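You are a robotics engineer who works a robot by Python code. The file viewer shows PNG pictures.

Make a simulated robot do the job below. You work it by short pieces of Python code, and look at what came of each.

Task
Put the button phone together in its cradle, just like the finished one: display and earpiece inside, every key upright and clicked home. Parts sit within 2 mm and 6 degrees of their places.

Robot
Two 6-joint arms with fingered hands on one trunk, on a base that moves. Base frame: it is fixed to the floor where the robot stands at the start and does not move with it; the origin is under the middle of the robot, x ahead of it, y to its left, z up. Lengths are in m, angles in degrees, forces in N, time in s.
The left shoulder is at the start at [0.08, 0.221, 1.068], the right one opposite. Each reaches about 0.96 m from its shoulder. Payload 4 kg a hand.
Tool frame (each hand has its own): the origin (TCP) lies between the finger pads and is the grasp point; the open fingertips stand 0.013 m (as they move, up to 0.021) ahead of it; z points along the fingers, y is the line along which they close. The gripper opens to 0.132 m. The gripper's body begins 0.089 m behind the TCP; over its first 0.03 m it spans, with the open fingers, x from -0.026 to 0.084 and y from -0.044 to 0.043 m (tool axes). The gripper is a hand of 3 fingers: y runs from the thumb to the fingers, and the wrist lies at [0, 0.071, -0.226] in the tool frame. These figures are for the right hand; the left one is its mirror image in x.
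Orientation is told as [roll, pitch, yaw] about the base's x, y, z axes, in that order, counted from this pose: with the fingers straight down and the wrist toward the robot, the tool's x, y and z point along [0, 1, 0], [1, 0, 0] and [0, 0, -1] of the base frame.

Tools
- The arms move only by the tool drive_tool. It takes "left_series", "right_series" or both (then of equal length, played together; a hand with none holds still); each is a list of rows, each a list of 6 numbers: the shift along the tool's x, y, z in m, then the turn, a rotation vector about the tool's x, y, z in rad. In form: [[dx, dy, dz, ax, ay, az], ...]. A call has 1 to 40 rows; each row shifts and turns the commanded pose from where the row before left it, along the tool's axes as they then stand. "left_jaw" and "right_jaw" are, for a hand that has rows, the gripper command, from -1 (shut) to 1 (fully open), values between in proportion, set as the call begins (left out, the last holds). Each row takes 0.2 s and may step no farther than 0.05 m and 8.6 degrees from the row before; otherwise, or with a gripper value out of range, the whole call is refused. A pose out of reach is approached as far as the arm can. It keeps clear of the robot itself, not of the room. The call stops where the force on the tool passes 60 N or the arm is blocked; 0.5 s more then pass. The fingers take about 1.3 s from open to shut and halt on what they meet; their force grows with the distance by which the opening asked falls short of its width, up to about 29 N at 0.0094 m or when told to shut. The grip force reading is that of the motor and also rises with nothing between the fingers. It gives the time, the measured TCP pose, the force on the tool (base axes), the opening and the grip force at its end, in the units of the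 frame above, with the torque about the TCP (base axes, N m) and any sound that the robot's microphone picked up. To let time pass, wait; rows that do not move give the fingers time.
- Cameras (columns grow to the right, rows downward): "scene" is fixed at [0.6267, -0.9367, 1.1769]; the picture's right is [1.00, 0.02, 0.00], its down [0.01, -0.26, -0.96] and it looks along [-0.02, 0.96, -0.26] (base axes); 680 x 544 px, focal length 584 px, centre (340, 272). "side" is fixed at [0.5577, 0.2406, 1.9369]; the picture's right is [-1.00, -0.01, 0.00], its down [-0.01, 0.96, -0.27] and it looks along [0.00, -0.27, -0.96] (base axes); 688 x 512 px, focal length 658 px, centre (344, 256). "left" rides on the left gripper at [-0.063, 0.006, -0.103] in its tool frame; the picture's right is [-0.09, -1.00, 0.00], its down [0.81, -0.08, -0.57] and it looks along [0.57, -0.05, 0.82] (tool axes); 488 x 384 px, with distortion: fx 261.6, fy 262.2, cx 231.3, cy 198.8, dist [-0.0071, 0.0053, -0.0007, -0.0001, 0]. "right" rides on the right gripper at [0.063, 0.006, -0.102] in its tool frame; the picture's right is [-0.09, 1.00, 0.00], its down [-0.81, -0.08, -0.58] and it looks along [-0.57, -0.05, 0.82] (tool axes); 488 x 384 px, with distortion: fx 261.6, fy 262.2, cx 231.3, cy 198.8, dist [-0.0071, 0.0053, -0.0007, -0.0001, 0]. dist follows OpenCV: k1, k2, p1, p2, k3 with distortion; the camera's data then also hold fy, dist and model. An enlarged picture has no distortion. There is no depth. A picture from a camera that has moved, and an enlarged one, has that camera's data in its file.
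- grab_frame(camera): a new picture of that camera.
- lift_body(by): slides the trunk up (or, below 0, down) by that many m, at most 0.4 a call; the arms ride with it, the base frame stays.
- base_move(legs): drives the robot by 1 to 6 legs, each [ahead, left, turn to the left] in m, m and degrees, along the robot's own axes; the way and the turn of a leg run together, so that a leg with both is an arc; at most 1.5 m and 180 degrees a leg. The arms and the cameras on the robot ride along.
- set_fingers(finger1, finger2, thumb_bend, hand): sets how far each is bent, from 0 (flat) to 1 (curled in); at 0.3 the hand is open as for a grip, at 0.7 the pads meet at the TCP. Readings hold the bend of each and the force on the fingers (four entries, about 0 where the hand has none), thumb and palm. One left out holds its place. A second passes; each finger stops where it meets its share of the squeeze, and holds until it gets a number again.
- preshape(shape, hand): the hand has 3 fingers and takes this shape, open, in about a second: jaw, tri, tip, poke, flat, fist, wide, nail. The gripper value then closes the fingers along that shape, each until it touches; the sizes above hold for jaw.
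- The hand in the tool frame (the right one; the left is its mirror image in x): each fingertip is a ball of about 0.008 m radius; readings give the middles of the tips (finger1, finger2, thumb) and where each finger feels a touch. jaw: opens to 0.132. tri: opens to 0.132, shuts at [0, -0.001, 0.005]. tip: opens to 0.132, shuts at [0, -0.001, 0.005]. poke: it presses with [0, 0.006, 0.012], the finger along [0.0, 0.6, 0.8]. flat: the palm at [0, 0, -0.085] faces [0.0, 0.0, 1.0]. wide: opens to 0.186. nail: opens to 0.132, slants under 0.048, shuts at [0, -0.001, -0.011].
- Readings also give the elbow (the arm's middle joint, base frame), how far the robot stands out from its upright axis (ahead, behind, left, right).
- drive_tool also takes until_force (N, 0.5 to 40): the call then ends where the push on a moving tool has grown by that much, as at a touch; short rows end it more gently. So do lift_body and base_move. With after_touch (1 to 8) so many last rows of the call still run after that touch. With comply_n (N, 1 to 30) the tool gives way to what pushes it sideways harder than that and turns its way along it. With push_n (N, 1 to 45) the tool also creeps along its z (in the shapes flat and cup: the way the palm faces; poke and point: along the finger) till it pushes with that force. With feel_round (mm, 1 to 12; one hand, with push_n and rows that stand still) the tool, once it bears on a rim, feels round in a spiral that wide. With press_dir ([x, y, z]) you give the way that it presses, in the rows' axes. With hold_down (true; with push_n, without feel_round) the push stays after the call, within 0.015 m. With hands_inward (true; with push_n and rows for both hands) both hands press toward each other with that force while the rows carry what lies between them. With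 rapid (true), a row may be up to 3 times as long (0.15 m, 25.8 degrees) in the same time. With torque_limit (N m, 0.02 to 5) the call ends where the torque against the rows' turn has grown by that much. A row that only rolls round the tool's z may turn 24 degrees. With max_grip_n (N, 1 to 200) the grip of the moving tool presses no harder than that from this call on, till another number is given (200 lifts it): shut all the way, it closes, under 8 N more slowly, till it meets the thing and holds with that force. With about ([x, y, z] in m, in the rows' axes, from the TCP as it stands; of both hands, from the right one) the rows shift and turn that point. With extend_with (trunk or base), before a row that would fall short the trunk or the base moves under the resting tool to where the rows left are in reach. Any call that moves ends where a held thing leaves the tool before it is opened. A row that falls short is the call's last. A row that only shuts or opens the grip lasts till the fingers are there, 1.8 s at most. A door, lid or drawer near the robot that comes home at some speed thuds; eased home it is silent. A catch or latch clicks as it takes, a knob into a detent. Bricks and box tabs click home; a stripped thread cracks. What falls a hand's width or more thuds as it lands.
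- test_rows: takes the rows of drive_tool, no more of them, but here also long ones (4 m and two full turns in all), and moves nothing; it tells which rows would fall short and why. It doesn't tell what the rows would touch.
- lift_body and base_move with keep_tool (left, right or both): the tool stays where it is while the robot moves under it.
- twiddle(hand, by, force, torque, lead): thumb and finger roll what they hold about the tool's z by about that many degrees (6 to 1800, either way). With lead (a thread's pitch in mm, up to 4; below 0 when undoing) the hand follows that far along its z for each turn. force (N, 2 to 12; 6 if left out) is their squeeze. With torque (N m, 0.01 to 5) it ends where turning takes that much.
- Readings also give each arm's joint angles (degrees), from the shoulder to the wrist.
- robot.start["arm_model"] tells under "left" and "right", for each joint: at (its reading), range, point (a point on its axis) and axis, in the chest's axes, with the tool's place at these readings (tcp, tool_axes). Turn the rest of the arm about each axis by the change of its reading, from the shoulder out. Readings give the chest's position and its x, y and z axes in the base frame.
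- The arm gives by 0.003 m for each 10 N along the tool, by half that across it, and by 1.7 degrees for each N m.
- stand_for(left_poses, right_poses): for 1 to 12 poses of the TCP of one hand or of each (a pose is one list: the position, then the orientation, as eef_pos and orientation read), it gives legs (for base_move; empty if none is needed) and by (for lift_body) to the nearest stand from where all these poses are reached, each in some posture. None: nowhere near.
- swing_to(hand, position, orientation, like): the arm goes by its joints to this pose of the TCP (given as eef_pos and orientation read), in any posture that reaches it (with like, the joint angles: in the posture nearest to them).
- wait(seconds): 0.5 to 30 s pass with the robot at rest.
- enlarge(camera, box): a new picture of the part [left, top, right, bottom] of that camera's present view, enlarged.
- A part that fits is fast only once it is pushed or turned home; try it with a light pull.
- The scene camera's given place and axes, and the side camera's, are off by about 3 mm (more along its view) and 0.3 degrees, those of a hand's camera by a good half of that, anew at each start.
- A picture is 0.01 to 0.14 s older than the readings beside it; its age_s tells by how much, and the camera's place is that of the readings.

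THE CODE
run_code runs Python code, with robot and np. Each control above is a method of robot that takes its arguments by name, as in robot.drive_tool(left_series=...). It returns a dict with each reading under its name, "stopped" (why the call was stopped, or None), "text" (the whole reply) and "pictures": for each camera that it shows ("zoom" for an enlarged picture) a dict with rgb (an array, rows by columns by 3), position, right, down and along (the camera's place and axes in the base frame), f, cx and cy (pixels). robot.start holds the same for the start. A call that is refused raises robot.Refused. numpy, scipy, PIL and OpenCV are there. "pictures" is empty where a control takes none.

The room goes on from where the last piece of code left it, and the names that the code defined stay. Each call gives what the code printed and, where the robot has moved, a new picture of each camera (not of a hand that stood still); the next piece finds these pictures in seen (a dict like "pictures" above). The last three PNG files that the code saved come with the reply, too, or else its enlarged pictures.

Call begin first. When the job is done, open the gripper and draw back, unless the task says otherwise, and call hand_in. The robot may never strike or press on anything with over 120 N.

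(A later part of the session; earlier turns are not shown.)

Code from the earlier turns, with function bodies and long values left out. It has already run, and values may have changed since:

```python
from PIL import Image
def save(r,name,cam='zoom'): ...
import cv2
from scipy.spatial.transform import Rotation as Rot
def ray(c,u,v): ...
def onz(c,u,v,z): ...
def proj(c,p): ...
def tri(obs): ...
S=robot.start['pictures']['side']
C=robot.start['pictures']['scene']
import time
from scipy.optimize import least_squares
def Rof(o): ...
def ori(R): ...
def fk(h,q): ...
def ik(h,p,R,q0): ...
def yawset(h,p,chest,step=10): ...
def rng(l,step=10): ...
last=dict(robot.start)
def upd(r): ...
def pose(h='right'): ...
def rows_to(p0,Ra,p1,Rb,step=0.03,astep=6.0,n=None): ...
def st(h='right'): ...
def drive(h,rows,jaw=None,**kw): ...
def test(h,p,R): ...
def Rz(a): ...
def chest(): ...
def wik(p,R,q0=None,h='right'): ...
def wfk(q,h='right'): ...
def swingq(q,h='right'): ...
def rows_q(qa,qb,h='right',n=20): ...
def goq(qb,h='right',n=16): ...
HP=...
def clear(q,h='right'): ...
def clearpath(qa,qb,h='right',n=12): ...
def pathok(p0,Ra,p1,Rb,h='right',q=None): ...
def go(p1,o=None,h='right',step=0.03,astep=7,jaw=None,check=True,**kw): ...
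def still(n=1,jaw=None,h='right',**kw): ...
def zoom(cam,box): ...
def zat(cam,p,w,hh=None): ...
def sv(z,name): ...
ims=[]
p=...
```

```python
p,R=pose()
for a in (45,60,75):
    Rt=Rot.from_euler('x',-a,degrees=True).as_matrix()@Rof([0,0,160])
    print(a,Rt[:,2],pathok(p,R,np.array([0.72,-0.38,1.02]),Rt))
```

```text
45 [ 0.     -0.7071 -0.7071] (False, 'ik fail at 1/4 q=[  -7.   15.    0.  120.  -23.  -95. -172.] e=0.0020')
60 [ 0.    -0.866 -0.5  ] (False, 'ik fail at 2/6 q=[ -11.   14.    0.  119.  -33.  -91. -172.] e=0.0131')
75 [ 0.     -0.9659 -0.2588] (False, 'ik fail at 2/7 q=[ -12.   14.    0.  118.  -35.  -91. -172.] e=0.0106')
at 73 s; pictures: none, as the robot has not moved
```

```python
p,R=pose();pt=np.array([0.72,-0.40,1.08])
for a in (80,):
  for y in range(0,360,30):
    Rt=Rot.from_euler('x',-a,degrees=True).as_matrix()@Rof([0,0,y])
    for q0 in ([0,25,0,110,-60,-80,-120],):
        q,e,pts=wik(pt,Rt,q0)
        if e<1e-3: print(y,q.round(),clearpath(last['right_joint angles'],q))
```

```text
60 [ -12.   24.    0.   84. -122. -104.  -85.] {'shelf': np.float64(0.23), 'table': np.float64(0.049), 'wallL': np.float64(0.686)}
90 [ -13.   18.    0.   91. -120.  -85. -110.] {'shelf': np.float64(0.234), 'table': np.float64(0.055), 'wallL': np.float64(0.689)}
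120 [ -13.   13.    0.  100. -108.  -68. -139.] {'shelf': np.float64(0.229), 'table': np.float64(0.064), 'wallL': np.float64(0.695)}
at 73 s; pictures: none, as the robot has not moved
```

```python
qhome=list(last['right_joint angles'])
go(pose()[0]+[0,0,0.05])
goq([-13,22,0,91,-120,-85,-110],n=20)
p,R=pose();print(R.T)
N1=zat('scene',p,100);sv(N1,'a.png');f1=np.array(last['right_fingertips']);pN1=(p,R)
print(f1,[proj(N1,p+R@f) for f in f1],N1['f']/np.linalg.norm(p-N1['position']))
r=upd(robot.preshape(shape='tip',hand='right'));still(1,jaw=-0.85)
p,R=pose();N2=zat('scene',p,100);sv(N2,'b.png');f2=np.array(last['right_fingertips']);pN2=(p,R)
print(f2,[proj(N2,p+R@f) for f in f2])
```

```text
t=79.9 right pos [0.739, -0.3981, 1.1064] ori [-14.5, 79.2, 76.4] F [1.0, 0.6, -0.4] open 0.0106 grip 0.1 q [-12.8, 21.6, 0.0, 91.3, -119.6, -84.4, -109.9] stopped None
[[-0.9988 -0.0114 -0.0469]
 [ 0.0441  0.1821 -0.9823]
 [ 0.0197 -0.9832 -0.1814]]
[[ 0.0119  0.0126 -0.0108]
 [-0.0124  0.0136 -0.0114]
 [ 0.0005 -0.0135 -0.0121]] [array([232.7167, 340.1666]), array([407.057 , 337.6507]), array([322.6022, 150.8567])] 7160.326113000145
[[ 0.0117  0.012   0.005 ]
 [-0.0118  0.0123  0.0056]
 [ 0.0007 -0.014   0.0035]] [array([253.6556, 369.6182]), array([429.1141, 365.3188]), array([343.0664, 176.202 ])]
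at 84 s; pictures: scene, right, side, a.png, b.png
```

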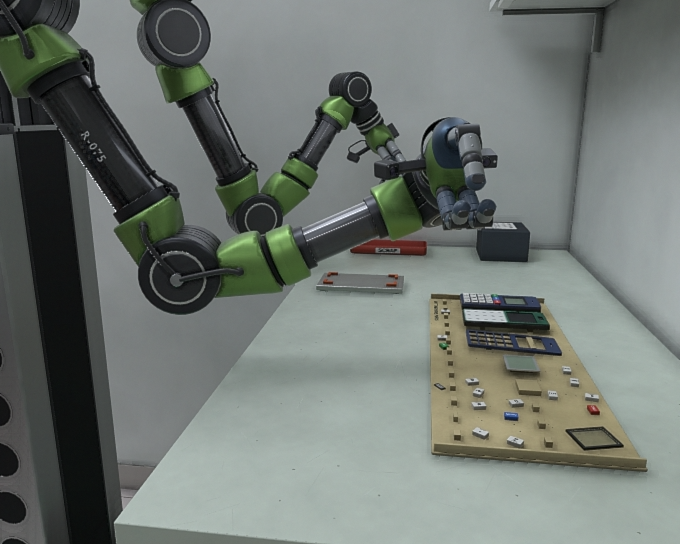

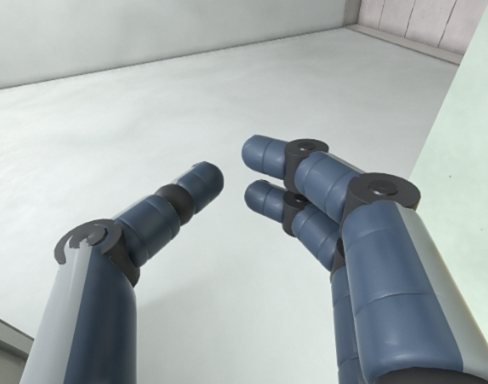

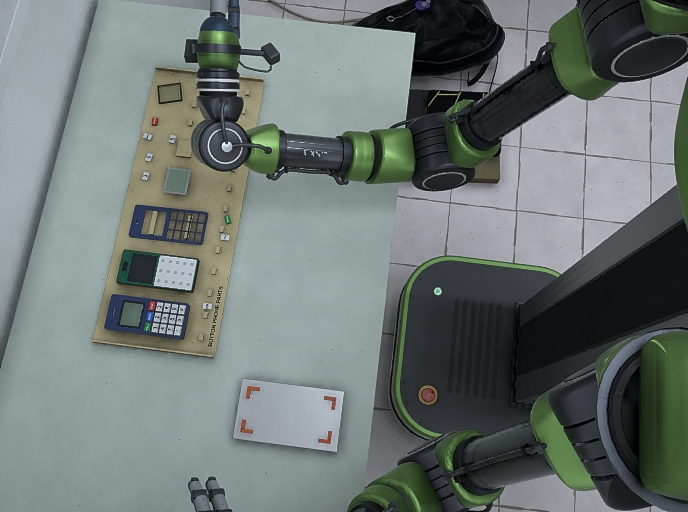

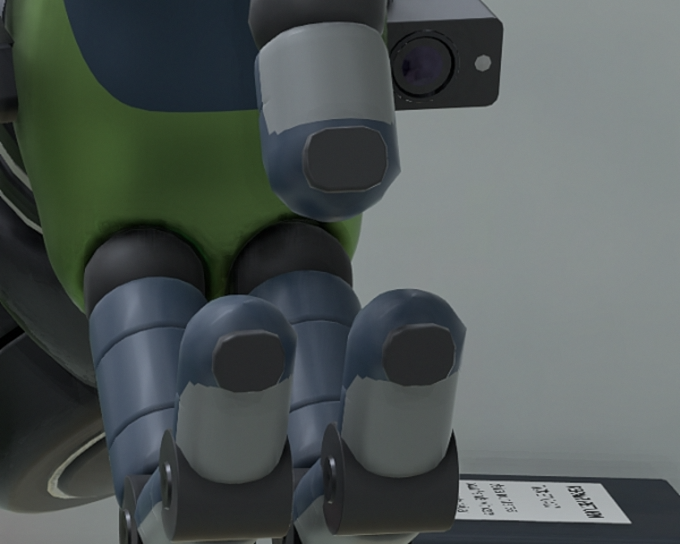

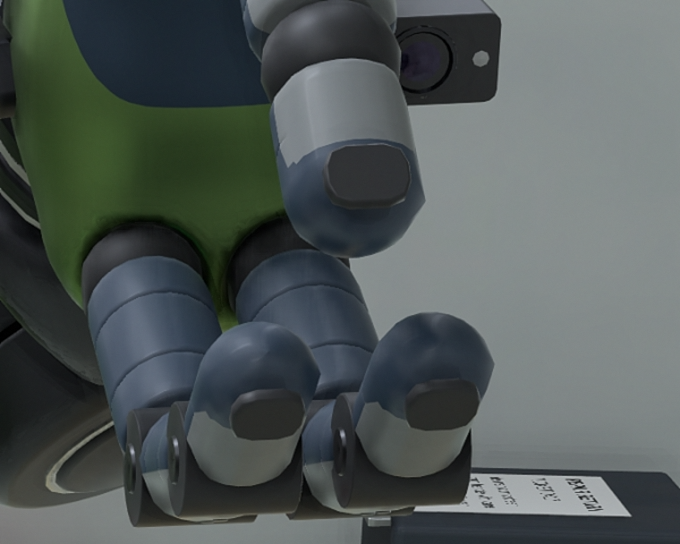

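```python
q,e,_=wik([0.72,-0.25,1.0],Rof([0,0,150]),qhome)
print(clearpath(last['right_joint angles'],q))
goq(q,n=20)
still(1,jaw=0.3)
go([0.80,-0.12,0.90],160);st()
def hz(p,w=120,cam='right'):
    c=robot.grab_frame(camera=cam)['pictures'][cam];u,v=proj(c,p);hh=w*384/488
    u=np.clip(u,w/2,488-w/2);v=np.clip(v,hh/2,384-hh/2)
    return zoom(cam,[round(u-w/2),round(v-hh/2),round(u+w/2),round(v+hh/2)])
sv(hz([0.835,-0.125,0.85],160),'a.png');sv(hz([0.765,-0.135,0.847],110),'b.png');sv(hz([0.84,0.03,0.857],110),'c.png')
```

```text
{'shelf': np.float64(0.18), 'table': np.float64(0.077), 'wallL': np.float64(0.685)}
t=88.4 right pos [0.7233, -0.2491, 1.001] ori [0.2, 0.0, 149.9] F [0.2, -0.1, 0.7] open 0.0096 grip 0.0 q [-7.0, 22.6, 0.0, 118.5, -19.6, -104.2, -161.2] stopped None
t=91.3 right pos [0.8016, -0.1224, 0.899] ori [-0.2, 0.2, 159.8] F [0.1, 0.3, -0.4] open 0.0869 grip 0.1 q [-20.0, 24.8, 0.0, 94.5, -20.5, -84.2, -151.3] stopped None
at 91 s; pictures: scene, right, side, a.png, b.png, c.png
```

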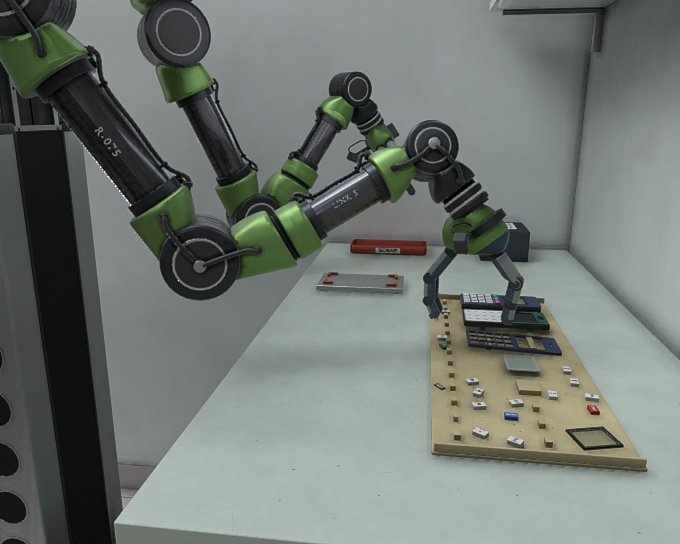

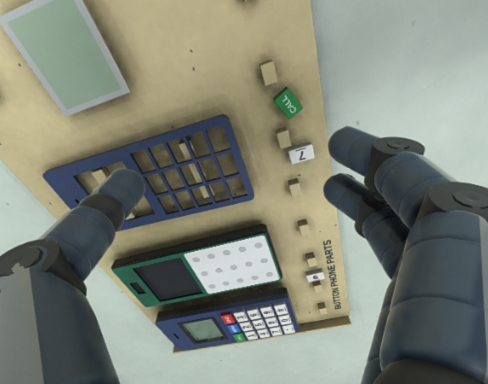

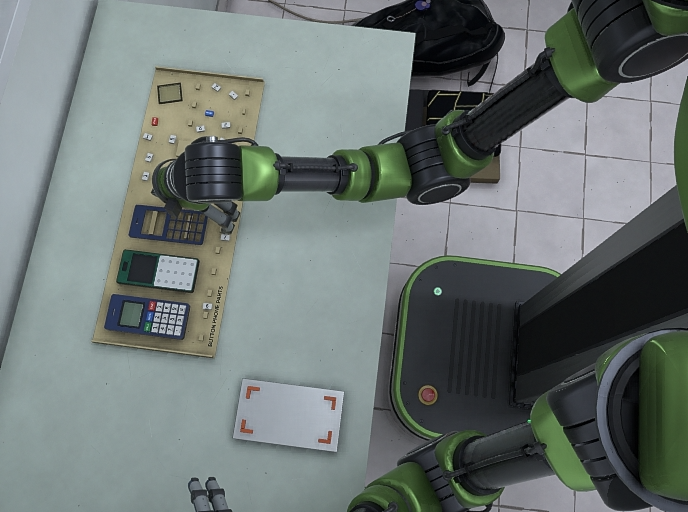

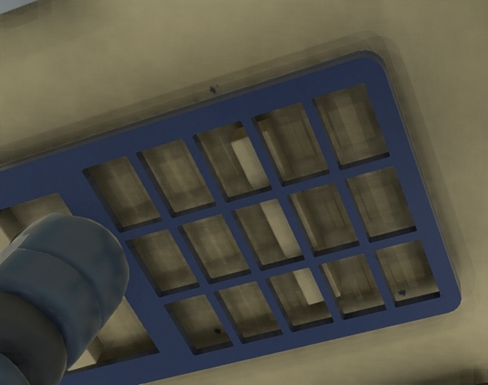

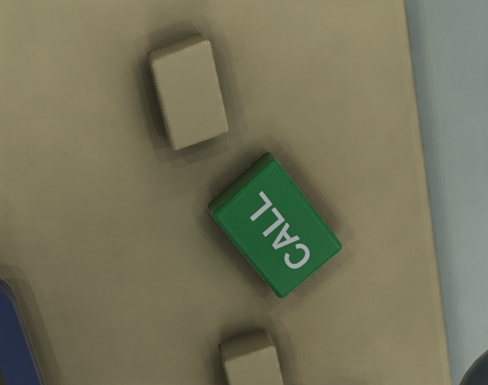

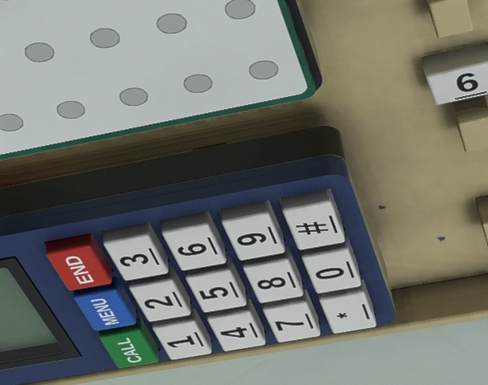

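```python
def rect(c,ctr,yaw=-6.8,w=0.06,h=0.045,s=12,grid=5,marks=None):
    # top-down view on plane z=ctr[2]; image right = direction yaw, image up = yaw+90; s px/mm
    W,H=int(w*1000*s),int(h*1000*s);A=Rz(yaw)
    uu,vv=np.meshgrid((np.arange(W)+.5-W/2)/s/1000,-(np.arange(H)+.5-H/2)/s/1000)
    P=np.array(ctr)+uu[...,None]*A[:,0]+vv[...,None]*A[:,1]-c['position']
    z=P@c['along'];mx=c['cx']+c['f']*(P@c['right'])/z-PO;my=c['cy']+c.get('fy',c['f'])*(P@c['down'])/z-PO
    im=cv2.remap(c['rgb'],mx.astype('f4'),my.astype('f4'),cv2.INTER_CUBIC)
    if grid:
        for k in range(-int(w*500//grid),int(w*500//grid)+1):
            x=int(W/2+k*grid*s);cv2.line(im,(x,0),(x,8),(255,255,0),1);cv2.putText(im,str(k*grid),(x-8,20),0,0.35,(255,255,0),1)
        for k in range(-int(h*500//grid),int(h*500//grid)+1):
            y=int(H/2-k*grid*s);cv2.line(im,(0,y),(8,y),(255,255,0),1);cv2.putText(im,str(k*grid),(10,y+4),0,0.35,(255,255,0),1)
    return im
PO=0.5
go([0.70,-0.25,1.0],150)
A_=zoom('side',[95,270,210,355]);B_=zoom('side',[105,200,220,298]);Csc=zoom('scene',[450,280,570,370])
for n,a,b in [('fin END',(342,216),(267,139)),('fin CALL',(315,343),(254,104)),('fin ear slot',(111,252),(468,139)),('fin win corner',(166,180),(443,159))]: print(n,tri([(A_,*a),(Csc,*b)]))
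for n,a,b in [('back dome',(346,318),(296,243)),('back dome',(499,337),(113,235)),('back dome',(324,423),(281,203)),('back pocket corner',(190,280),(497,261)),('cover win corner',(257,51),(545,412)),('cover win corner',(341,187),(370,335)),('cover slot',(212,109),(574,384))]: print(n,tri([(B_,*a),(Csc,*b)]))
```

```text
fin END (array([0.878 , 0.0253, 0.8629]), [0.31, 0.31])
fin CALL (array([0.8825, 0.0609, 0.8629]), [0.31, 0.31])
fin ear slot (array([0.9421, 0.0353, 0.8601]), [0.2, 0.2])
fin win corner (array([0.9286, 0.0149, 0.8604]), [0.12, 0.12])
back dome (array([ 0.8678, -0.0535,  0.858 ]), [0.22, 0.22])
back dome (array([ 0.8176, -0.0474,  0.8578]), [0.28, 0.28])
back dome (array([ 0.8721, -0.0184,  0.8577]), [0.21, 0.21])
back pocket corner (array([ 0.92  , -0.0662,  0.8577]), [0.34, 0.34])
cover win corner (array([ 0.9081, -0.1492,  0.8475]), [0.04, 0.04])
cover win corner (array([ 0.876 , -0.1011,  0.8491]), [0.6, 0.6])
cover slot (array([ 0.9218, -0.1289,  0.8468]), [0.32, 0.32])
at 93 s; pictures: scene, right, side, 115_zoom.png, 116_zoom.png, 117_zoom.png
```

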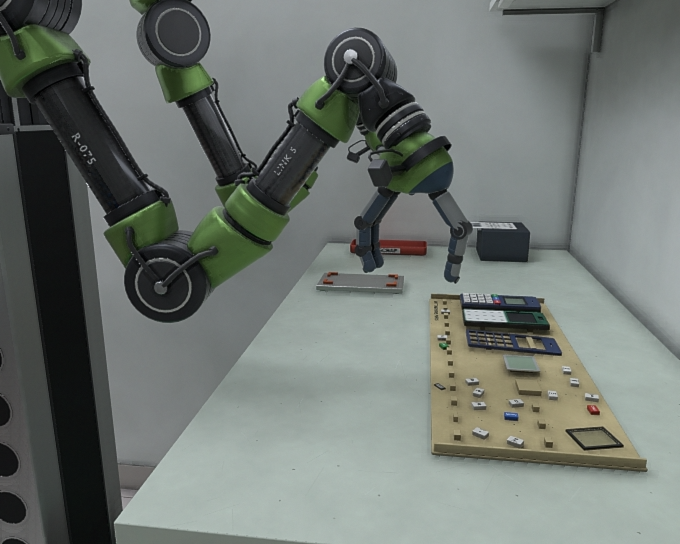

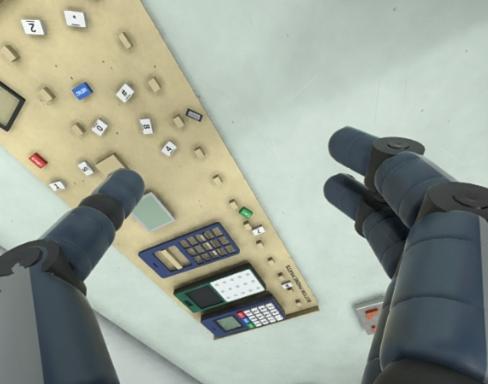

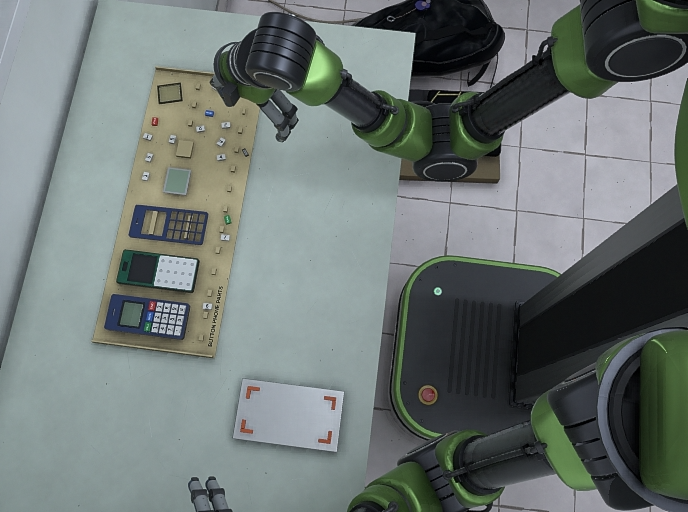

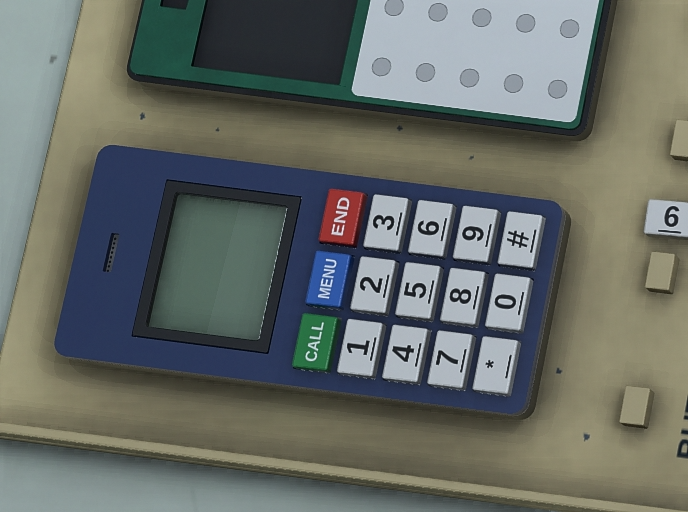

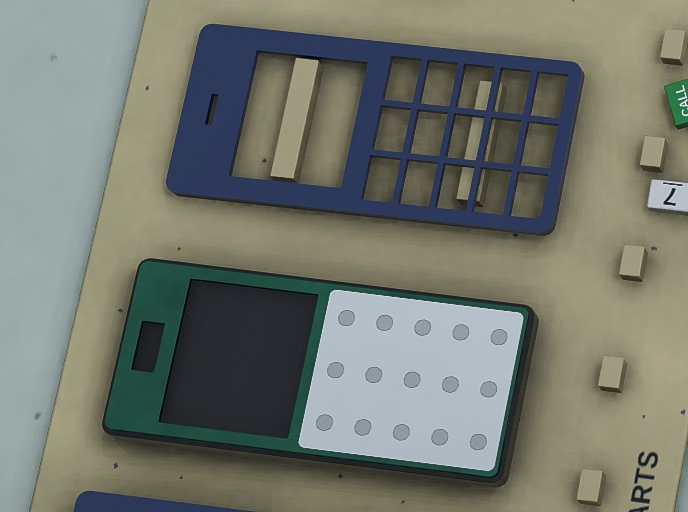

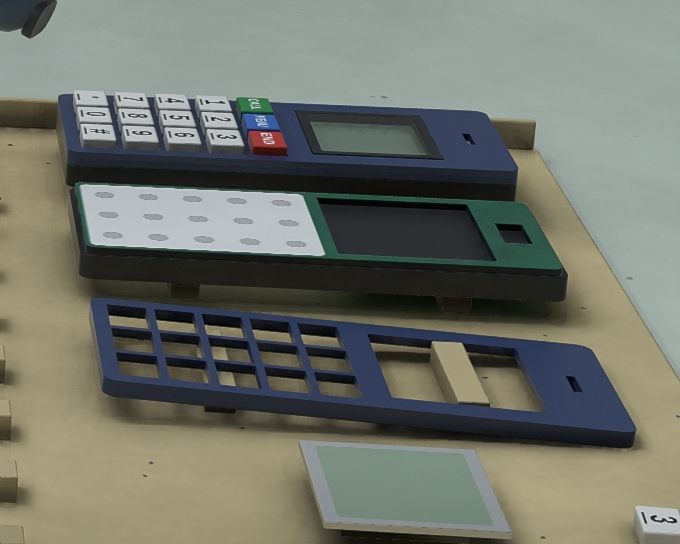

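```python
sv(rect(A_,[0.889,0.0417,0.8603],w=0.145,h=0.07,s=9),'a.png')
sv(rect(B_,[0.880,-0.0375,0.8578],w=0.145,h=0.07,s=9),'b.png')
sv(rect(B_,[0.868,-0.1215,0.850],w=0.145,h=0.07,s=9),'c.png')
```

```text
at 93 s; pictures: a.png, b.png, c.png
```

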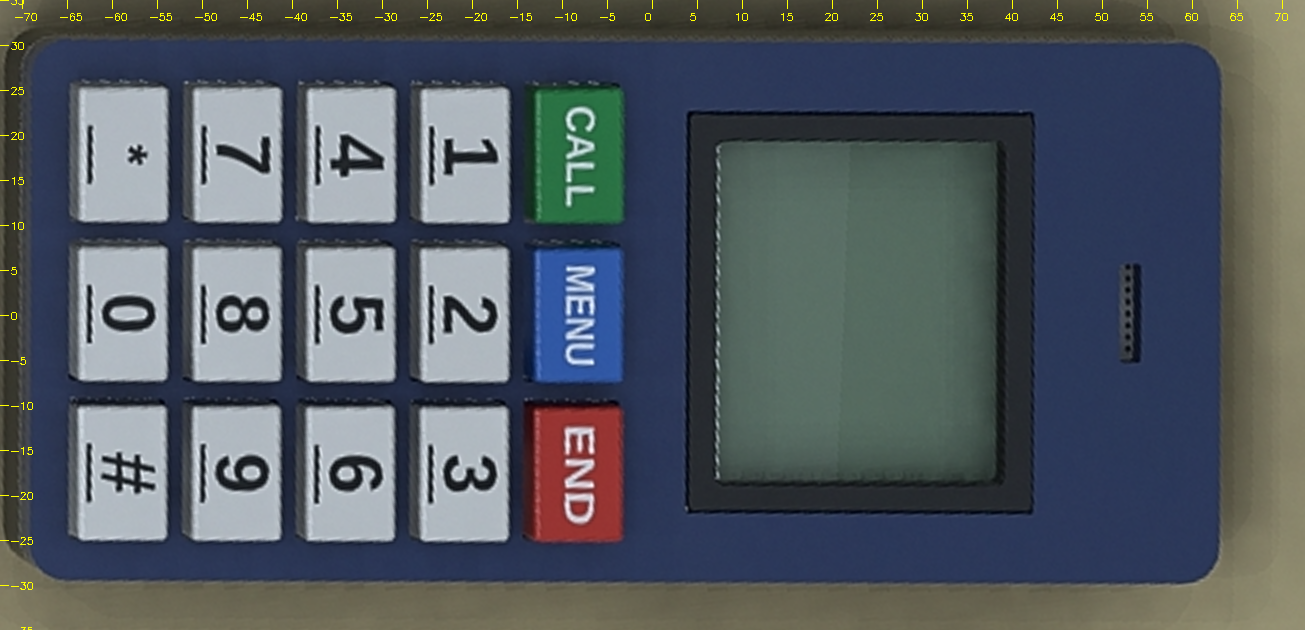

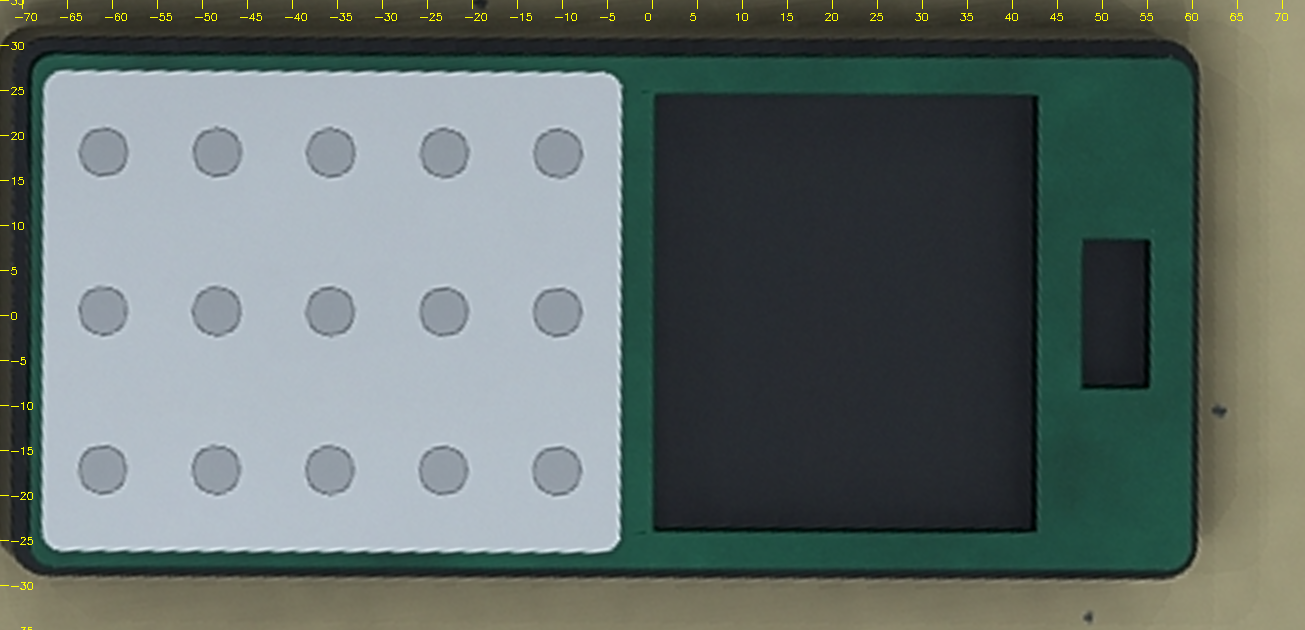

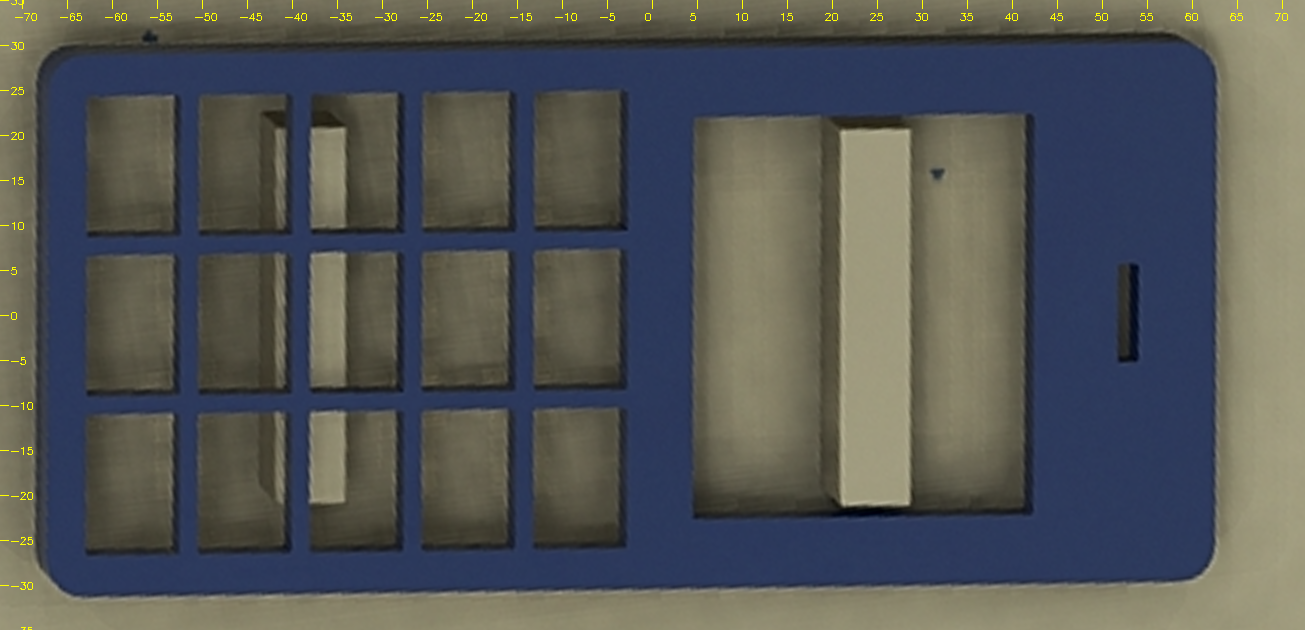

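```python
from scipy import ndimage as ndi
def dome_grid(ctr,yaw=-6.8,pu=0.01263,pv=0.01766):
    return np.array([np.array(ctr)+Rz(yaw)@[i*pu,j*pv,0] for i in range(-2,3) for j in (-1,0,1)])
def find_domes(c,ctr,yaw=-6.8):
    s=10;w,h=0.08,0.07
    im=rect(c,ctr,yaw,w,h,s,grid=0).astype(float).mean(2)
    g=ndi.gaussian_filter(im,1.0)
    rr=np.hypot(*np.mgrid[-40:41,-40:41]);k=(rr<26)/(rr<26).sum()-((rr>30)&(rr<39))/((rr>30)&(rr<39)).sum()
    resp=-cv2.filter2D(g,-1,k)
    pos=[(400+i*126.3,350-j*176.6) for i in range(-2,3) for j in (-1,0,1)]
    best=max(((sum(min(resp[int(y+dy),int(x+dx)],40) for x,y in pos),dx,dy) for dx in range(-56,57,4) for dy in range(-60,61,4)))
    out=[]
    for x,y in pos:
        x=int(x+best[1]);y=int(y+best[2]);sub=resp[y-14:y+15,x-14:x+15];iy,ix=np.unravel_index(sub.argmax(),sub.shape);x+=ix-14;y+=iy-14
        P=g[y-40:y+41,x-40:x+41];o=P[(rr>31)&(rr<38)];i_=P[rr<20]
        if o.std()>8 or i_.std()>6 or o.mean()-i_.mean()<12: out.append(None);continue
        wgt=np.clip((o.mean()-P)/(o.mean()-i_.mean()),0.2,0.8)-0.2;wgt[rr>33]=0
        cy,cx=ndi.center_of_mass(wgt);X=x-40+cx+.5;Y=y-40+cy+.5
        out.append(proj(c,np.array(ctr)+Rz(yaw)@[(X-400)/s/1000,-(Y-350)/s/1000,0]))
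    return out
KP=np.array([0.880,-0.0375,0.8578])+Rz(-6.8)@[-0.0358,0.0004,0]
upd(robot.preshape(shape='jaw',hand='right'))
cal=[]
for yaw,dz,tilt,off in [(150,.06,0,.045),(175,.06,0,.045),(165,.035,0,.03),(135,.04,0,.03),(115,.05,0,.04),(100,.04,0,.03),(105,.08,0,.05),(120,.06,-20,.01),(140,.05,-28,0.0),(160,.06,-20,.01),(170,.05,15,.05),(140,.05,15,.05),(150,.09,0,.06)]:
    R=Rof([0,0,yaw])@Rot.from_euler('y',-tilt,degrees=True).as_matrix()
    try: go(KP+[0,0,dz]+Rof([0,0,yaw])[:,0]*off,R)
    except RuntimeError as e: print(yaw,e);continue
    z=hz(KP,200);d=find_domes(z,KP);cal.append((z,d,pose()));print(yaw,sum(x is not None for x in d))
sv(z,'a.png')
```

```text
150 15
175 15
165 15
135 15
115 15
100 15
105 15
120 15
140 ik fail at 2/2 q=[ -33.   68.    0.   12.  -47.  -86. -118.] e=0.0021
160 15
170 15
140 15
150 15
at 113 s; pictures: scene, right, side, a.png
```

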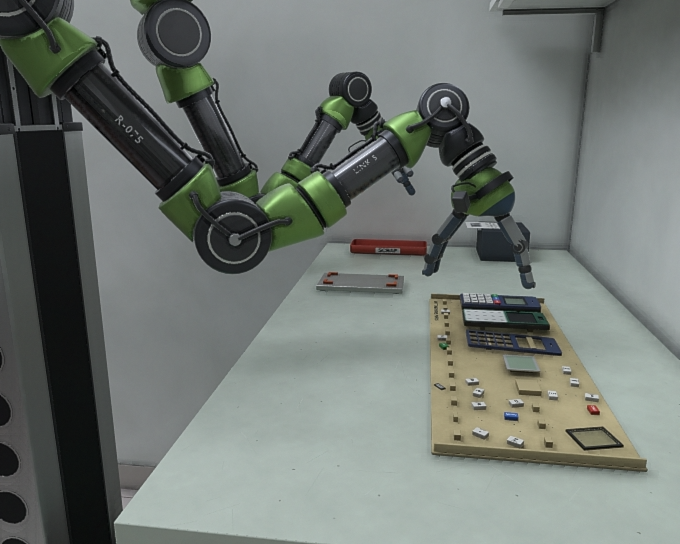

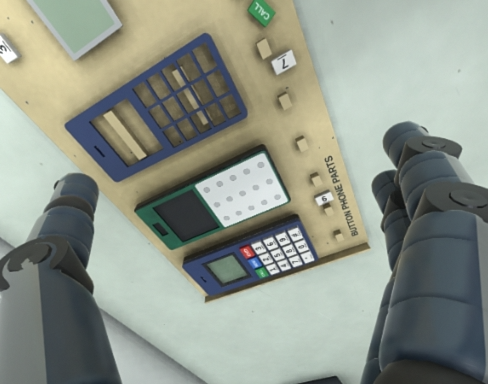

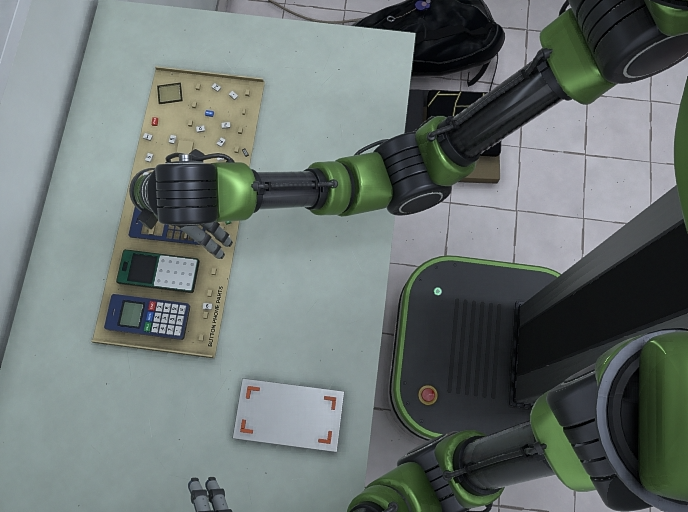

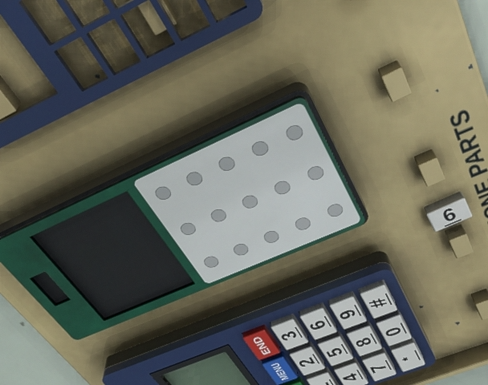

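```python
def camR(c): return np.array([c['right'],c['down'],c['along']]).T
rel=[(R.T@(z['position']-p),R.T@camR(z)) for z,d,(p,R) in cal]
print(np.array([r[0] for r in rel]).mean(0),np.array([r[0] for r in rel]).std(0))
cp0=np.array([r[0] for r in rel]).mean(0);cR0=Rot.from_matrix([r[1] for r in rel]).mean().as_matrix();print(cR0.T)
def mkcam(z,p,R,cp,cR):
    c=dict(z);M=R@cR;c.update(position=p+R@cp,right=M[:,0],down=M[:,1],along=M[:,2]);return c
def res(x,full=False):
    cp=cp0+x[:3]/1000;cR=Rot.from_rotvec(np.radians(x[3:6])).as_matrix()@cR0
    G=dome_grid(KP+x[6:9]/1000,-6.8+x[9],0.0126+x[10]/1000,0.0176+x[11]/1000)
    out=[x[:3]/2,x[3:6]/0.2];e=[]
    for i,(z,d,(p,R)) in enumerate(cal):
        n=x[12+6*i:18+6*i]
        c=mkcam(z,p+n[:3]/1000,Rot.from_rotvec(np.radians(n[3:])).as_matrix()@R,cp,cR)
        out+= [n[:3]/0.7,n[3:]/0.13]
        for g,u in zip(G,d):
            if u is not None: e.append(proj(c,g)-u)
    e=np.array(e)
    if full:return e
    return np.concatenate(out+[e.ravel()/0.15])
s=least_squares(res,np.zeros(12+6*len(cal)));x=s.x
sd=np.sqrt(np.diag(np.linalg.inv(s.jac.T@s.jac)))
print(x[:12],sd[:12]);print(x[12:].reshape(-1,6).round(2));print(res(x,True).std(0))
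CP=cp0+x[:3]/1000;CR=Rot.from_rotvec(np.radians(x[3:6])).as_matrix()@cR0
KPh=KP+x[6:9]/1000
```

```text
[ 0.0629  0.005  -0.1015] [0.0012 0.0008 0.0008]
[[-0.0934  0.9956  0.0002]
 [-0.8147 -0.0763 -0.5749]
 [-0.5724 -0.0538  0.8182]]
[-0.7619 -0.8855  1.5045  0.0462 -0.025   0.021   0.7786  2.8142  3.3072 -0.337  -0.1056 -0.1434] [0.8958 0.5701 1.4185 0.0518 0.0476 0.164  0.4722 0.4689 1.0469 0.1648 0.1031 0.1442]
[[-0.18  0.62 -0.01 -0.05  0.04  0.01]
 [-0.2  -0.63 -0.68 -0.03 -0.09  0.  ]
 [ 0.19 -0.62  0.35 -0.   -0.04 -0.01]
 [ 0.18  0.85 -0.55  0.06  0.   -0.01]
 [ 0.07 -0.26 -0.29  0.06  0.   -0.11]
 [-0.22 -0.09 -0.54 -0.01 -0.04  0.1 ]
 [ 0.08  0.09  0.04 -0.01  0.02 -0.02]
 [-0.42 -0.72  0.36  0.    0.02  0.03]
 [ 0.42  0.66 -0.21  0.02  0.01  0.03]
 [ 0.28  0.13  1.4   0.01  0.07 -0.07]
 [ 0.15  0.39 -0.3  -0.03  0.02  0.02]
 [-0.36 -0.42  0.41  0.04 -0.03  0.03]]
[0.0256 0.0246]
at 113 s; pictures: none, as the robot has not moved
```

```python
G0=dome_grid(KPh,-6.8+x[9],0.0126+x[10]/1000,0.0176+x[11]/1000)
def vis_pose(KPg=None):
    z=hz(KP,200);d=find_domes(z,KP);p,R=pose()
    def f(n):
        c=mkcam(z,p+n[:3]/1000,Rot.from_rotvec(np.radians(n[3:])).as_matrix()@R,CP,CR)
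        return np.ravel([proj(c,g)-u for g,u in zip(G0,d) if u is not None])
    n=least_squares(f,np.zeros(6)).x
    return p+n[:3]/1000,Rot.from_rotvec(np.radians(n[3:])).as_matrix()@R,z
go(KP+[0,0,.035]+Rof([0,0,173])[:,0]*.03,173)
for i in range(3):
    a,b,z=vis_pose();print('vis',a*1000,ori(b),'read',pose()[0]*1000,last['right_orientation'],'cam',(z['position']-pose()[1]@cp0)*1000)
    upd(robot.wait(seconds=0.5))
a0,b0,_=vis_pose()
for d in ([.3,0,0],[.3,0,0],[-.3,0,0],[0,.3,0],[0,-.3,0],[0,0,-.5],[0,0,.5],[2,0,0],[-2,0,0],[0,0,-10],[0,0,10]):
    drive('right',[[*(np.array(d)/1000),0,0,0]]);a,b,z=vis_pose()
    print(d,(b0.T@(a-a0)*1000).round(2),ori(b).round(2),'read err',((pose()[0]-a)*1000).round(2),((z['position']-pose()[1]@cp0-a)*1000).round(2));a0=a
sv(z,'a.png')
```

```text
vis [837.8596 -64.9566 895.3195] [  0.0611   0.0528 173.019 ] read [838.5 -64.8 894.7] [0.1, 0.0, 173.1] cam [838.3414 -65.6712 895.1982]
vis [838.0164 -65.1621 896.41  ] [  0.0916   0.0428 173.0169] read [838.1 -65.5 897.3] [0.1, 0.0, 173.1] cam [838.3414 -64.9712 894.9982]
vis [838.0185 -65.0983 896.4088] [  0.0891   0.0649 173.0162] read [838.2 -65.4 897.3] [0.1, 0.0, 173.1] cam [838.3414 -64.8712 894.9982]
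[0.3, 0, 0] [-0.6   0.04  0.77] [  0.11   0.04 173.01] read err [-0.34  0.91 -0.13] [-0.5  -0.07 -1.03]
[0.3, 0, 0] [-0.3  -0.04  0.1 ] [  0.14   0.06 173.02] read err [-0.42  0.81 -0.13] [-0.58 -0.06 -1.04]
[-0.3, 0, 0] [-0.53 -0.05  0.98] [  0.13   0.05 173.01] read err [1.36 0.29 0.24] [ 0.1  -0.28 -0.36]
[0, 0.3, 0] [-0.26 -0.93 -0.07] [  0.14   0.03 173.02] read err [ 0.01 -1.05 -1.23] [0.15 0.48 0.47]
[0, -0.3, 0] [ 0.24 -0.3  -1.01] [  0.09   0.06 173.01] read err [ 0.43 -1.28  1.36] [-0.13 -0.85  0.56]
[0, 0, -0.5] [ 0.12 -0.05 -0.19] [  0.08   0.06 173.  ] read err [ 0.4  -1.25  1.47] [-0.16 -0.93  0.57]
[0, 0, 0.5] [-0.02 -0.21  0.4 ] [  0.11   0.08 173.02] read err [ 0.49 -1.34  1.27] [ 0.01 -0.94  0.48]
[2, 0, 0] [ 0.22 -0.06  0.38] [  0.09   0.04 173.01] read err [ 0.46 -1.42  1.45] [-0.1  -0.99  0.65]
[-2, 0, 0] [-0.54  0.85 -0.34] [  0.08   0.06 173.01] read err [ 0.44 -1.26  1.42] [-0.32  1.27  0.22]
[0, 0, -10] [ -0.91  -0.11 -10.04] [  0.06   0.1  173.04] read err [ 1.42  0.24 -0.12] [ 0.94 -0.25 -0.01]
[0, 0, 10] [0.54 0.59 9.93] [  0.13   0.01 173.01] read err [-0.23 -0.38  0.81] [ 0.01 -0.45 -0.59]
at 123 s; pictures: scene, right, side, a.png
```

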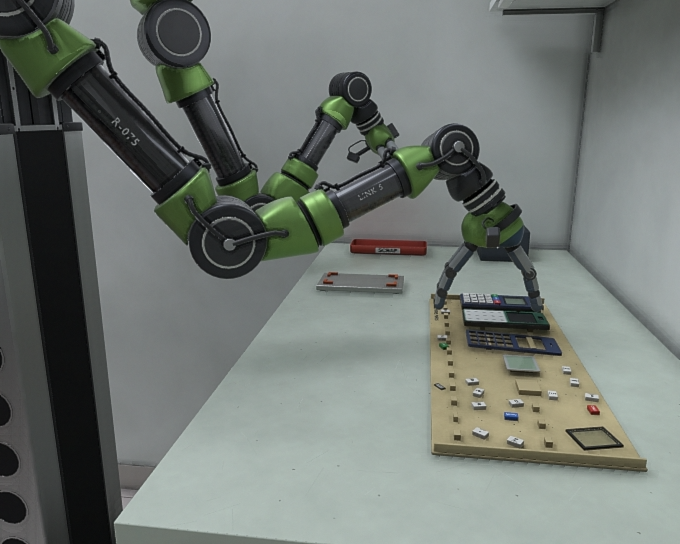

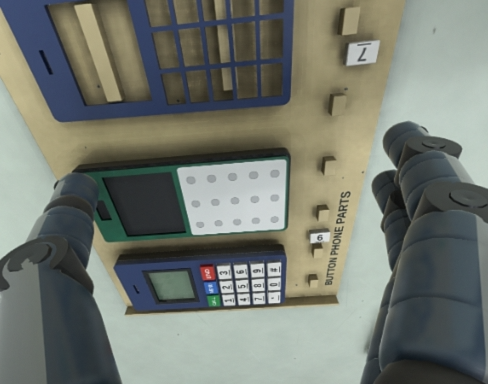

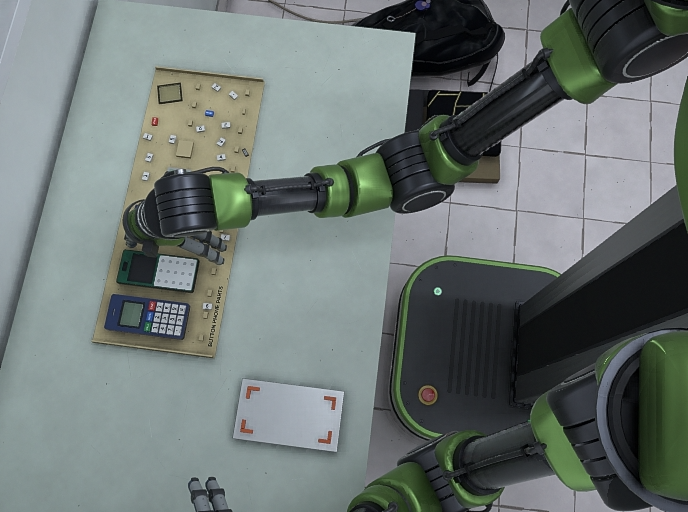

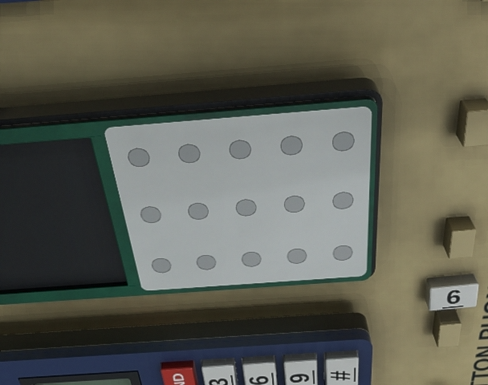

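```python
def tst(ds,n=5):
    a0,b0,_=vis_pose()
    for d in ds:
        t0=last['time']
        drive('right',[[*(np.array(d)/1000),0,0,0]]+[[0]*6]*n);a,b,z=vis_pose();e=(pose()[0]-a)*1000
        t1=last['time']
        upd(robot.wait(seconds=1.0));a2,b2,z=vis_pose()
        print(d,(b0.T@(a-a0)*1000).round(2),'after wait',(b0.T@(a2-a0)*1000).round(2),'readerr tool',(b0.T@e).round(2),(b0.T@(pose()[0]-a2)*1000).round(2),round(t1-t0,1));a0=a2
    return z
z=tst(([0,0,0],[0,0,0],[.5,0,0],[.5,0,0],[-.5,0,0],[0,.5,0],[0,-.5,0],[0,0,-.5],[0,0,.5],[2,0,0],[-2,0,0],[0,2,0],[0,-2,0],[0,0,-10],[0,0,10]))
sv(z,'a.png')
```

```text
[0, 0, 0] [-0.    0.05  0.15] after wait [0.01 0.06 0.15] readerr tool [ 0.42  0.23 -0.86] [ 0.42  0.22 -0.87] 1.3
[0, 0, 0] [-0.01  0.   -0.  ] after wait [-0.01 -0.01 -0.01] readerr tool [ 0.43  0.22 -0.86] [ 0.42  0.23 -0.85] 1.3
[0.5, 0, 0] [-0.  0. -0.] after wait [ 0.    0.01 -0.  ] readerr tool [ 0.42  0.23 -0.85] [ 0.42  0.22 -0.85] 1.3
[0.5, 0, 0] [ 1.2  -0.31  0.81] after wait [ 1.18 -0.32  0.81] readerr tool [-0.74  0.02  0.24] [-0.72  0.04  0.15] 1.3
[-0.5, 0, 0] [-0.84 -0.01 -0.16] after wait [-0.81  0.   -0.12] readerr tool [-0.3  -1.72 -0.5 ] [-0.33 -1.73 -0.53] 1.3
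[0, 0.5, 0] [ 0.   -0.01 -0.  ] after wait [-0.   -0.01  0.  ] readerr tool [-0.34 -1.72 -0.53] [-0.33 -1.72 -0.53] 1.3
[0, -0.5, 0] [ 0.03 -1.16 -0.19] after wait [ 0.03 -1.11 -0.17] readerr tool [ 0.86 -1.31 -0.25] [ 0.87 -1.26 -0.27] 1.3
[0, 0, -0.5] [ 0.01 -0.01  0.  ] after wait [-0.01  0.   -0.  ] readerr tool [ 0.87 -1.25 -0.27] [ 0.88 -1.26 -0.26] 1.3
[0, 0, 0.5] [ 0.19 -0.17  0.89] after wait [ 0.2  -0.2   0.83] readerr tool [-0.44 -1.25 -0.46] [-0.46 -1.33 -0.4 ] 1.3
[2, 0, 0] [ 2.31  0.6  -0.1 ] after wait [ 2.29  0.58 -0.13] readerr tool [0.69 0.07 0.41] [0.61 0.1  0.34] 1.3
[-2, 0, 0] [-1.81  0.11 -0.19] after wait [-1.78  0.12 -0.17] readerr tool [ 0.07 -0.33 -1.07] [ 0.05 -0.24 -1.1 ] 1.3
[0, 2, 0] [-0.4   1.84 -0.45] after wait [-0.41  1.78 -0.54] readerr tool [-0.93 -0.2   0.15] [-0.93 -0.23  0.24] 1.3
[0, -2, 0] [ 0.01 -2.86 -0.01] after wait [-0.01 -2.8   0.02] readerr tool [-0.48 -1.86 -0.15] [-0.56 -1.81 -0.18] 1.3
[0, 0, -10] [ 0.47  1.02 -9.79] after wait [ 0.47  1.06 -9.69] readerr tool [ 0.23 -1.07 -0.49] [ 0.22 -1.11 -0.48] 1.3
[0, 0, 10] [-0.71  0.98  9.3 ] after wait [-0.71  0.98  9.23] readerr tool [ 0.66 -0.75 -0.18] [ 0.67 -0.75 -0.22] 1.3
at 157 s; pictures: scene, side, a.png
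```

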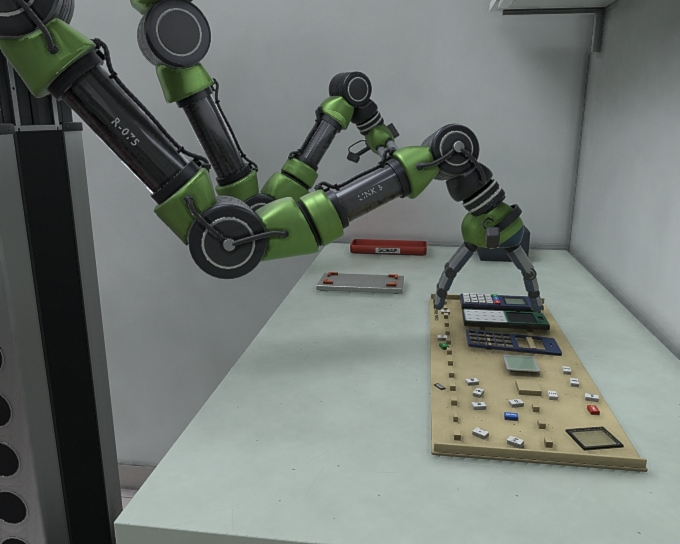

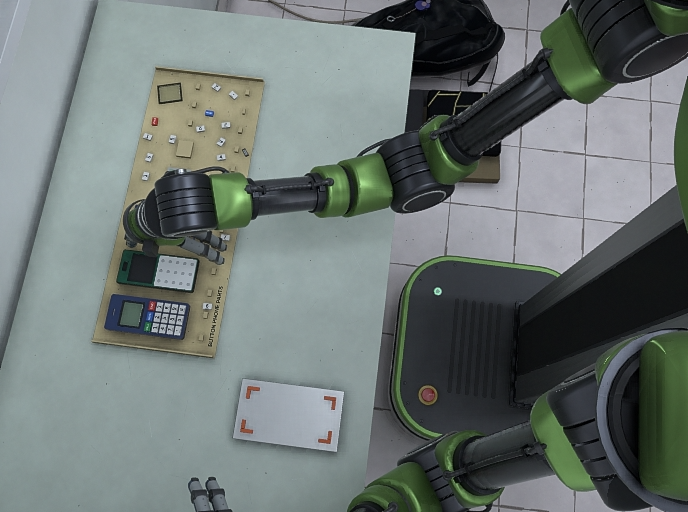

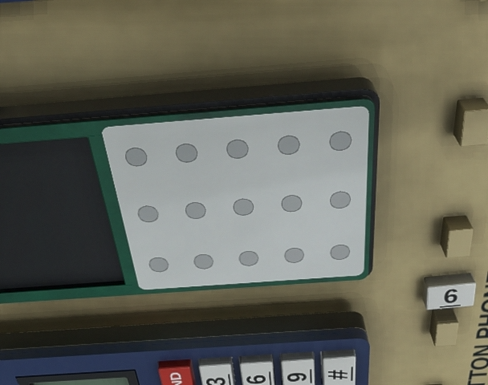

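```python
t0=time.time()
a0,b0,_=vis_pose();cum=np.zeros(3)
def rep(tag):
    a,b,z=vis_pose();print(tag,'cmd',cum.round(2),'act',(b0.T@(a-a0)*1000).round(2),'err',(b0.T@(a-a0)*1000-cum).round(2),np.round(ori(b)-ori(b0),2),last['chest position'][2])
for i in range(10):
    drive('right',[[0.0002,0,0,0,0,0]]+[[0]*6]*3);cum+=[.2,0,0];rep('x')
for i in range(10):
    drive('right',[[0,0.0002,0,0,0,0]]+[[0]*6]*3);cum+=[0,.2,0];rep('y')
for b in (0.002,0.001,0.0005,-0.0005,-0.001,-0.002,-0.005,0.005):
    try: upd(robot.lift_body(by=b));cum+=[0,0,-b*1000];rep('lift')
    except robot.Refused as e: print(b,e)
print(time.time()-t0)
sv(np.zeros((8,8,3),'u1'),'a.png')
```

```text
x cmd [0.2 0.  0. ] act [ 0.1  -1.17 -0.07] err [-0.1  -1.17 -0.07] [-0.02 -0.01 -0.01] 1.3155
x cmd [0.4 0.  0. ] act [ 0.03 -1.15 -0.14] err [-0.37 -1.15 -0.14] [-0.02  0.01 -0.01] 1.3155
x cmd [0.6 0.  0. ] act [ 1.27 -0.78 -0.45] err [ 0.67 -0.78 -0.45] [ 0.   -0.   -0.01] 1.3155
x cmd [0.8 0.  0. ] act [ 1.09 -0.89 -0.52] err [ 0.29 -0.89 -0.52] [-0.02  0.02 -0.  ] 1.3155
x cmd [1. 0. 0.] act [ 1.39 -1.13  0.26] err [ 0.39 -1.13  0.26] [-0.01 -0.01 -0.01] 1.3155
x cmd [1.2 0.  0. ] act [ 0.61 -1.2   0.01] err [-0.59 -1.2   0.01] [-0.02 -0.01  0.  ] 1.3155
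x cmd [1.4 0.  0. ] act [ 0.83 -1.4   0.86] err [-0.57 -1.4   0.86] [ 0.   -0.   -0.01] 1.3155
x cmd [1.6 0.  0. ] act [ 0.83 -1.39  0.84] err [-0.77 -1.39  0.84] [ 0.    0.   -0.01] 1.3155
x cmd [1.8 0.  0. ] act [ 0.81 -1.39  0.81] err [-0.99 -1.39  0.81] [ 0.01  0.   -0.  ] 1.3155
x cmd [2. 0. 0.] act [ 2.03 -1.67  0.68] err [ 0.03 -1.67  0.68] [-0.02  0.   -0.01] 1.3155
y cmd [2.  0.2 0. ] act [ 1.35 -0.7   0.49] err [-0.65 -0.9   0.49] [ 0.02  0.01 -0.  ] 1.3155
y cmd [2.  0.4 0. ] act [ 1.79 -0.07  0.13] err [-0.21 -0.47  0.13] [-0.  0. -0.] 1.3155
y cmd [2.  0.6 0. ] act [ 2.21  0.69 -0.2 ] err [ 0.21  0.09 -0.2 ] [-0.02  0.   -0.  ] 1.3155
y cmd [2.  0.8 0. ] act [ 2.21  0.71 -0.07] err [ 0.21 -0.09 -0.07] [-0.01  0.   -0.  ] 1.3155
y cmd [2. 1. 0.] act [ 1.23 -0.26  0.79] err [-0.77 -1.26  0.79] [-0.02  0.01 -0.01] 1.3155
y cmd [2.  1.2 0. ] act [ 2.54 -0.67  0.54] err [ 0.54 -1.87  0.54] [-0.    0.01 -0.01] 1.3155
y cmd [2.  1.4 0. ] act [2.84 0.17 0.35] err [ 0.84 -1.23  0.35] [-0.02  0.01 -0.01] 1.3155
y cmd [2.  1.6 0. ] act [2.82 0.17 0.41] err [ 0.82 -1.43  0.41] [-0.01  0.    0.  ] 1.3155
y cmd [2.  1.8 0. ] act [1.96 0.14 1.21] err [-0.04 -1.66  1.21] [ 0.01  0.01 -0.01] 1.3155
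y cmd [2. 2. 0.] act [1.27 1.11 1.  ] err [-0.73 -0.89  1.  ] [ 0.02  0.   -0.  ] 1.3155
lift cmd [ 2.  2. -2.] act [ 1.51  1.04 -0.78] err [-0.49 -0.96  1.22] [ 0.01 -0.01 -0.01] 1.3155
lift cmd [ 2.  2. -3.] act [ 1.08  0.85 -2.11] err [-0.92 -1.15  0.89] [-0.    0.01 -0.01] 1.3191
lift cmd [ 2.   2.  -3.5] act [ 1.24  0.82 -2.12] err [-0.76 -1.18  1.38] [-0.02  0.01  0.  ] 1.3191
lift cmd [ 2.  2. -3.] act [ 1.22  0.82 -2.07] err [-0.78 -1.18  0.93] [ 0.01  0.01 -0.  ] 1.3191
lift cmd [ 2.  2. -2.] act [ 1.29  0.6  -1.43] err [-0.71 -1.4   0.57] [0.02 0.01 0.  ] 1.3191
lift cmd [2. 2. 0.] act [0.53 0.55 0.66] err [-1.47 -1.45  0.66] [ 0.   -0.02 -0.  ] 1.3166
lift cmd [2. 2. 5.] act [1.04 0.29 5.57] err [-0.96 -1.71  0.57] [-0.   -0.01 -0.01] 1.3117
lift cmd [2. 2. 0.] act [1.34 0.5  1.45] err [-0.66 -1.5   1.45] [-0.02 -0.01 -0.  ] 1.3147
57.44620108604431
at 181 s; pictures: scene, side, a.png
```

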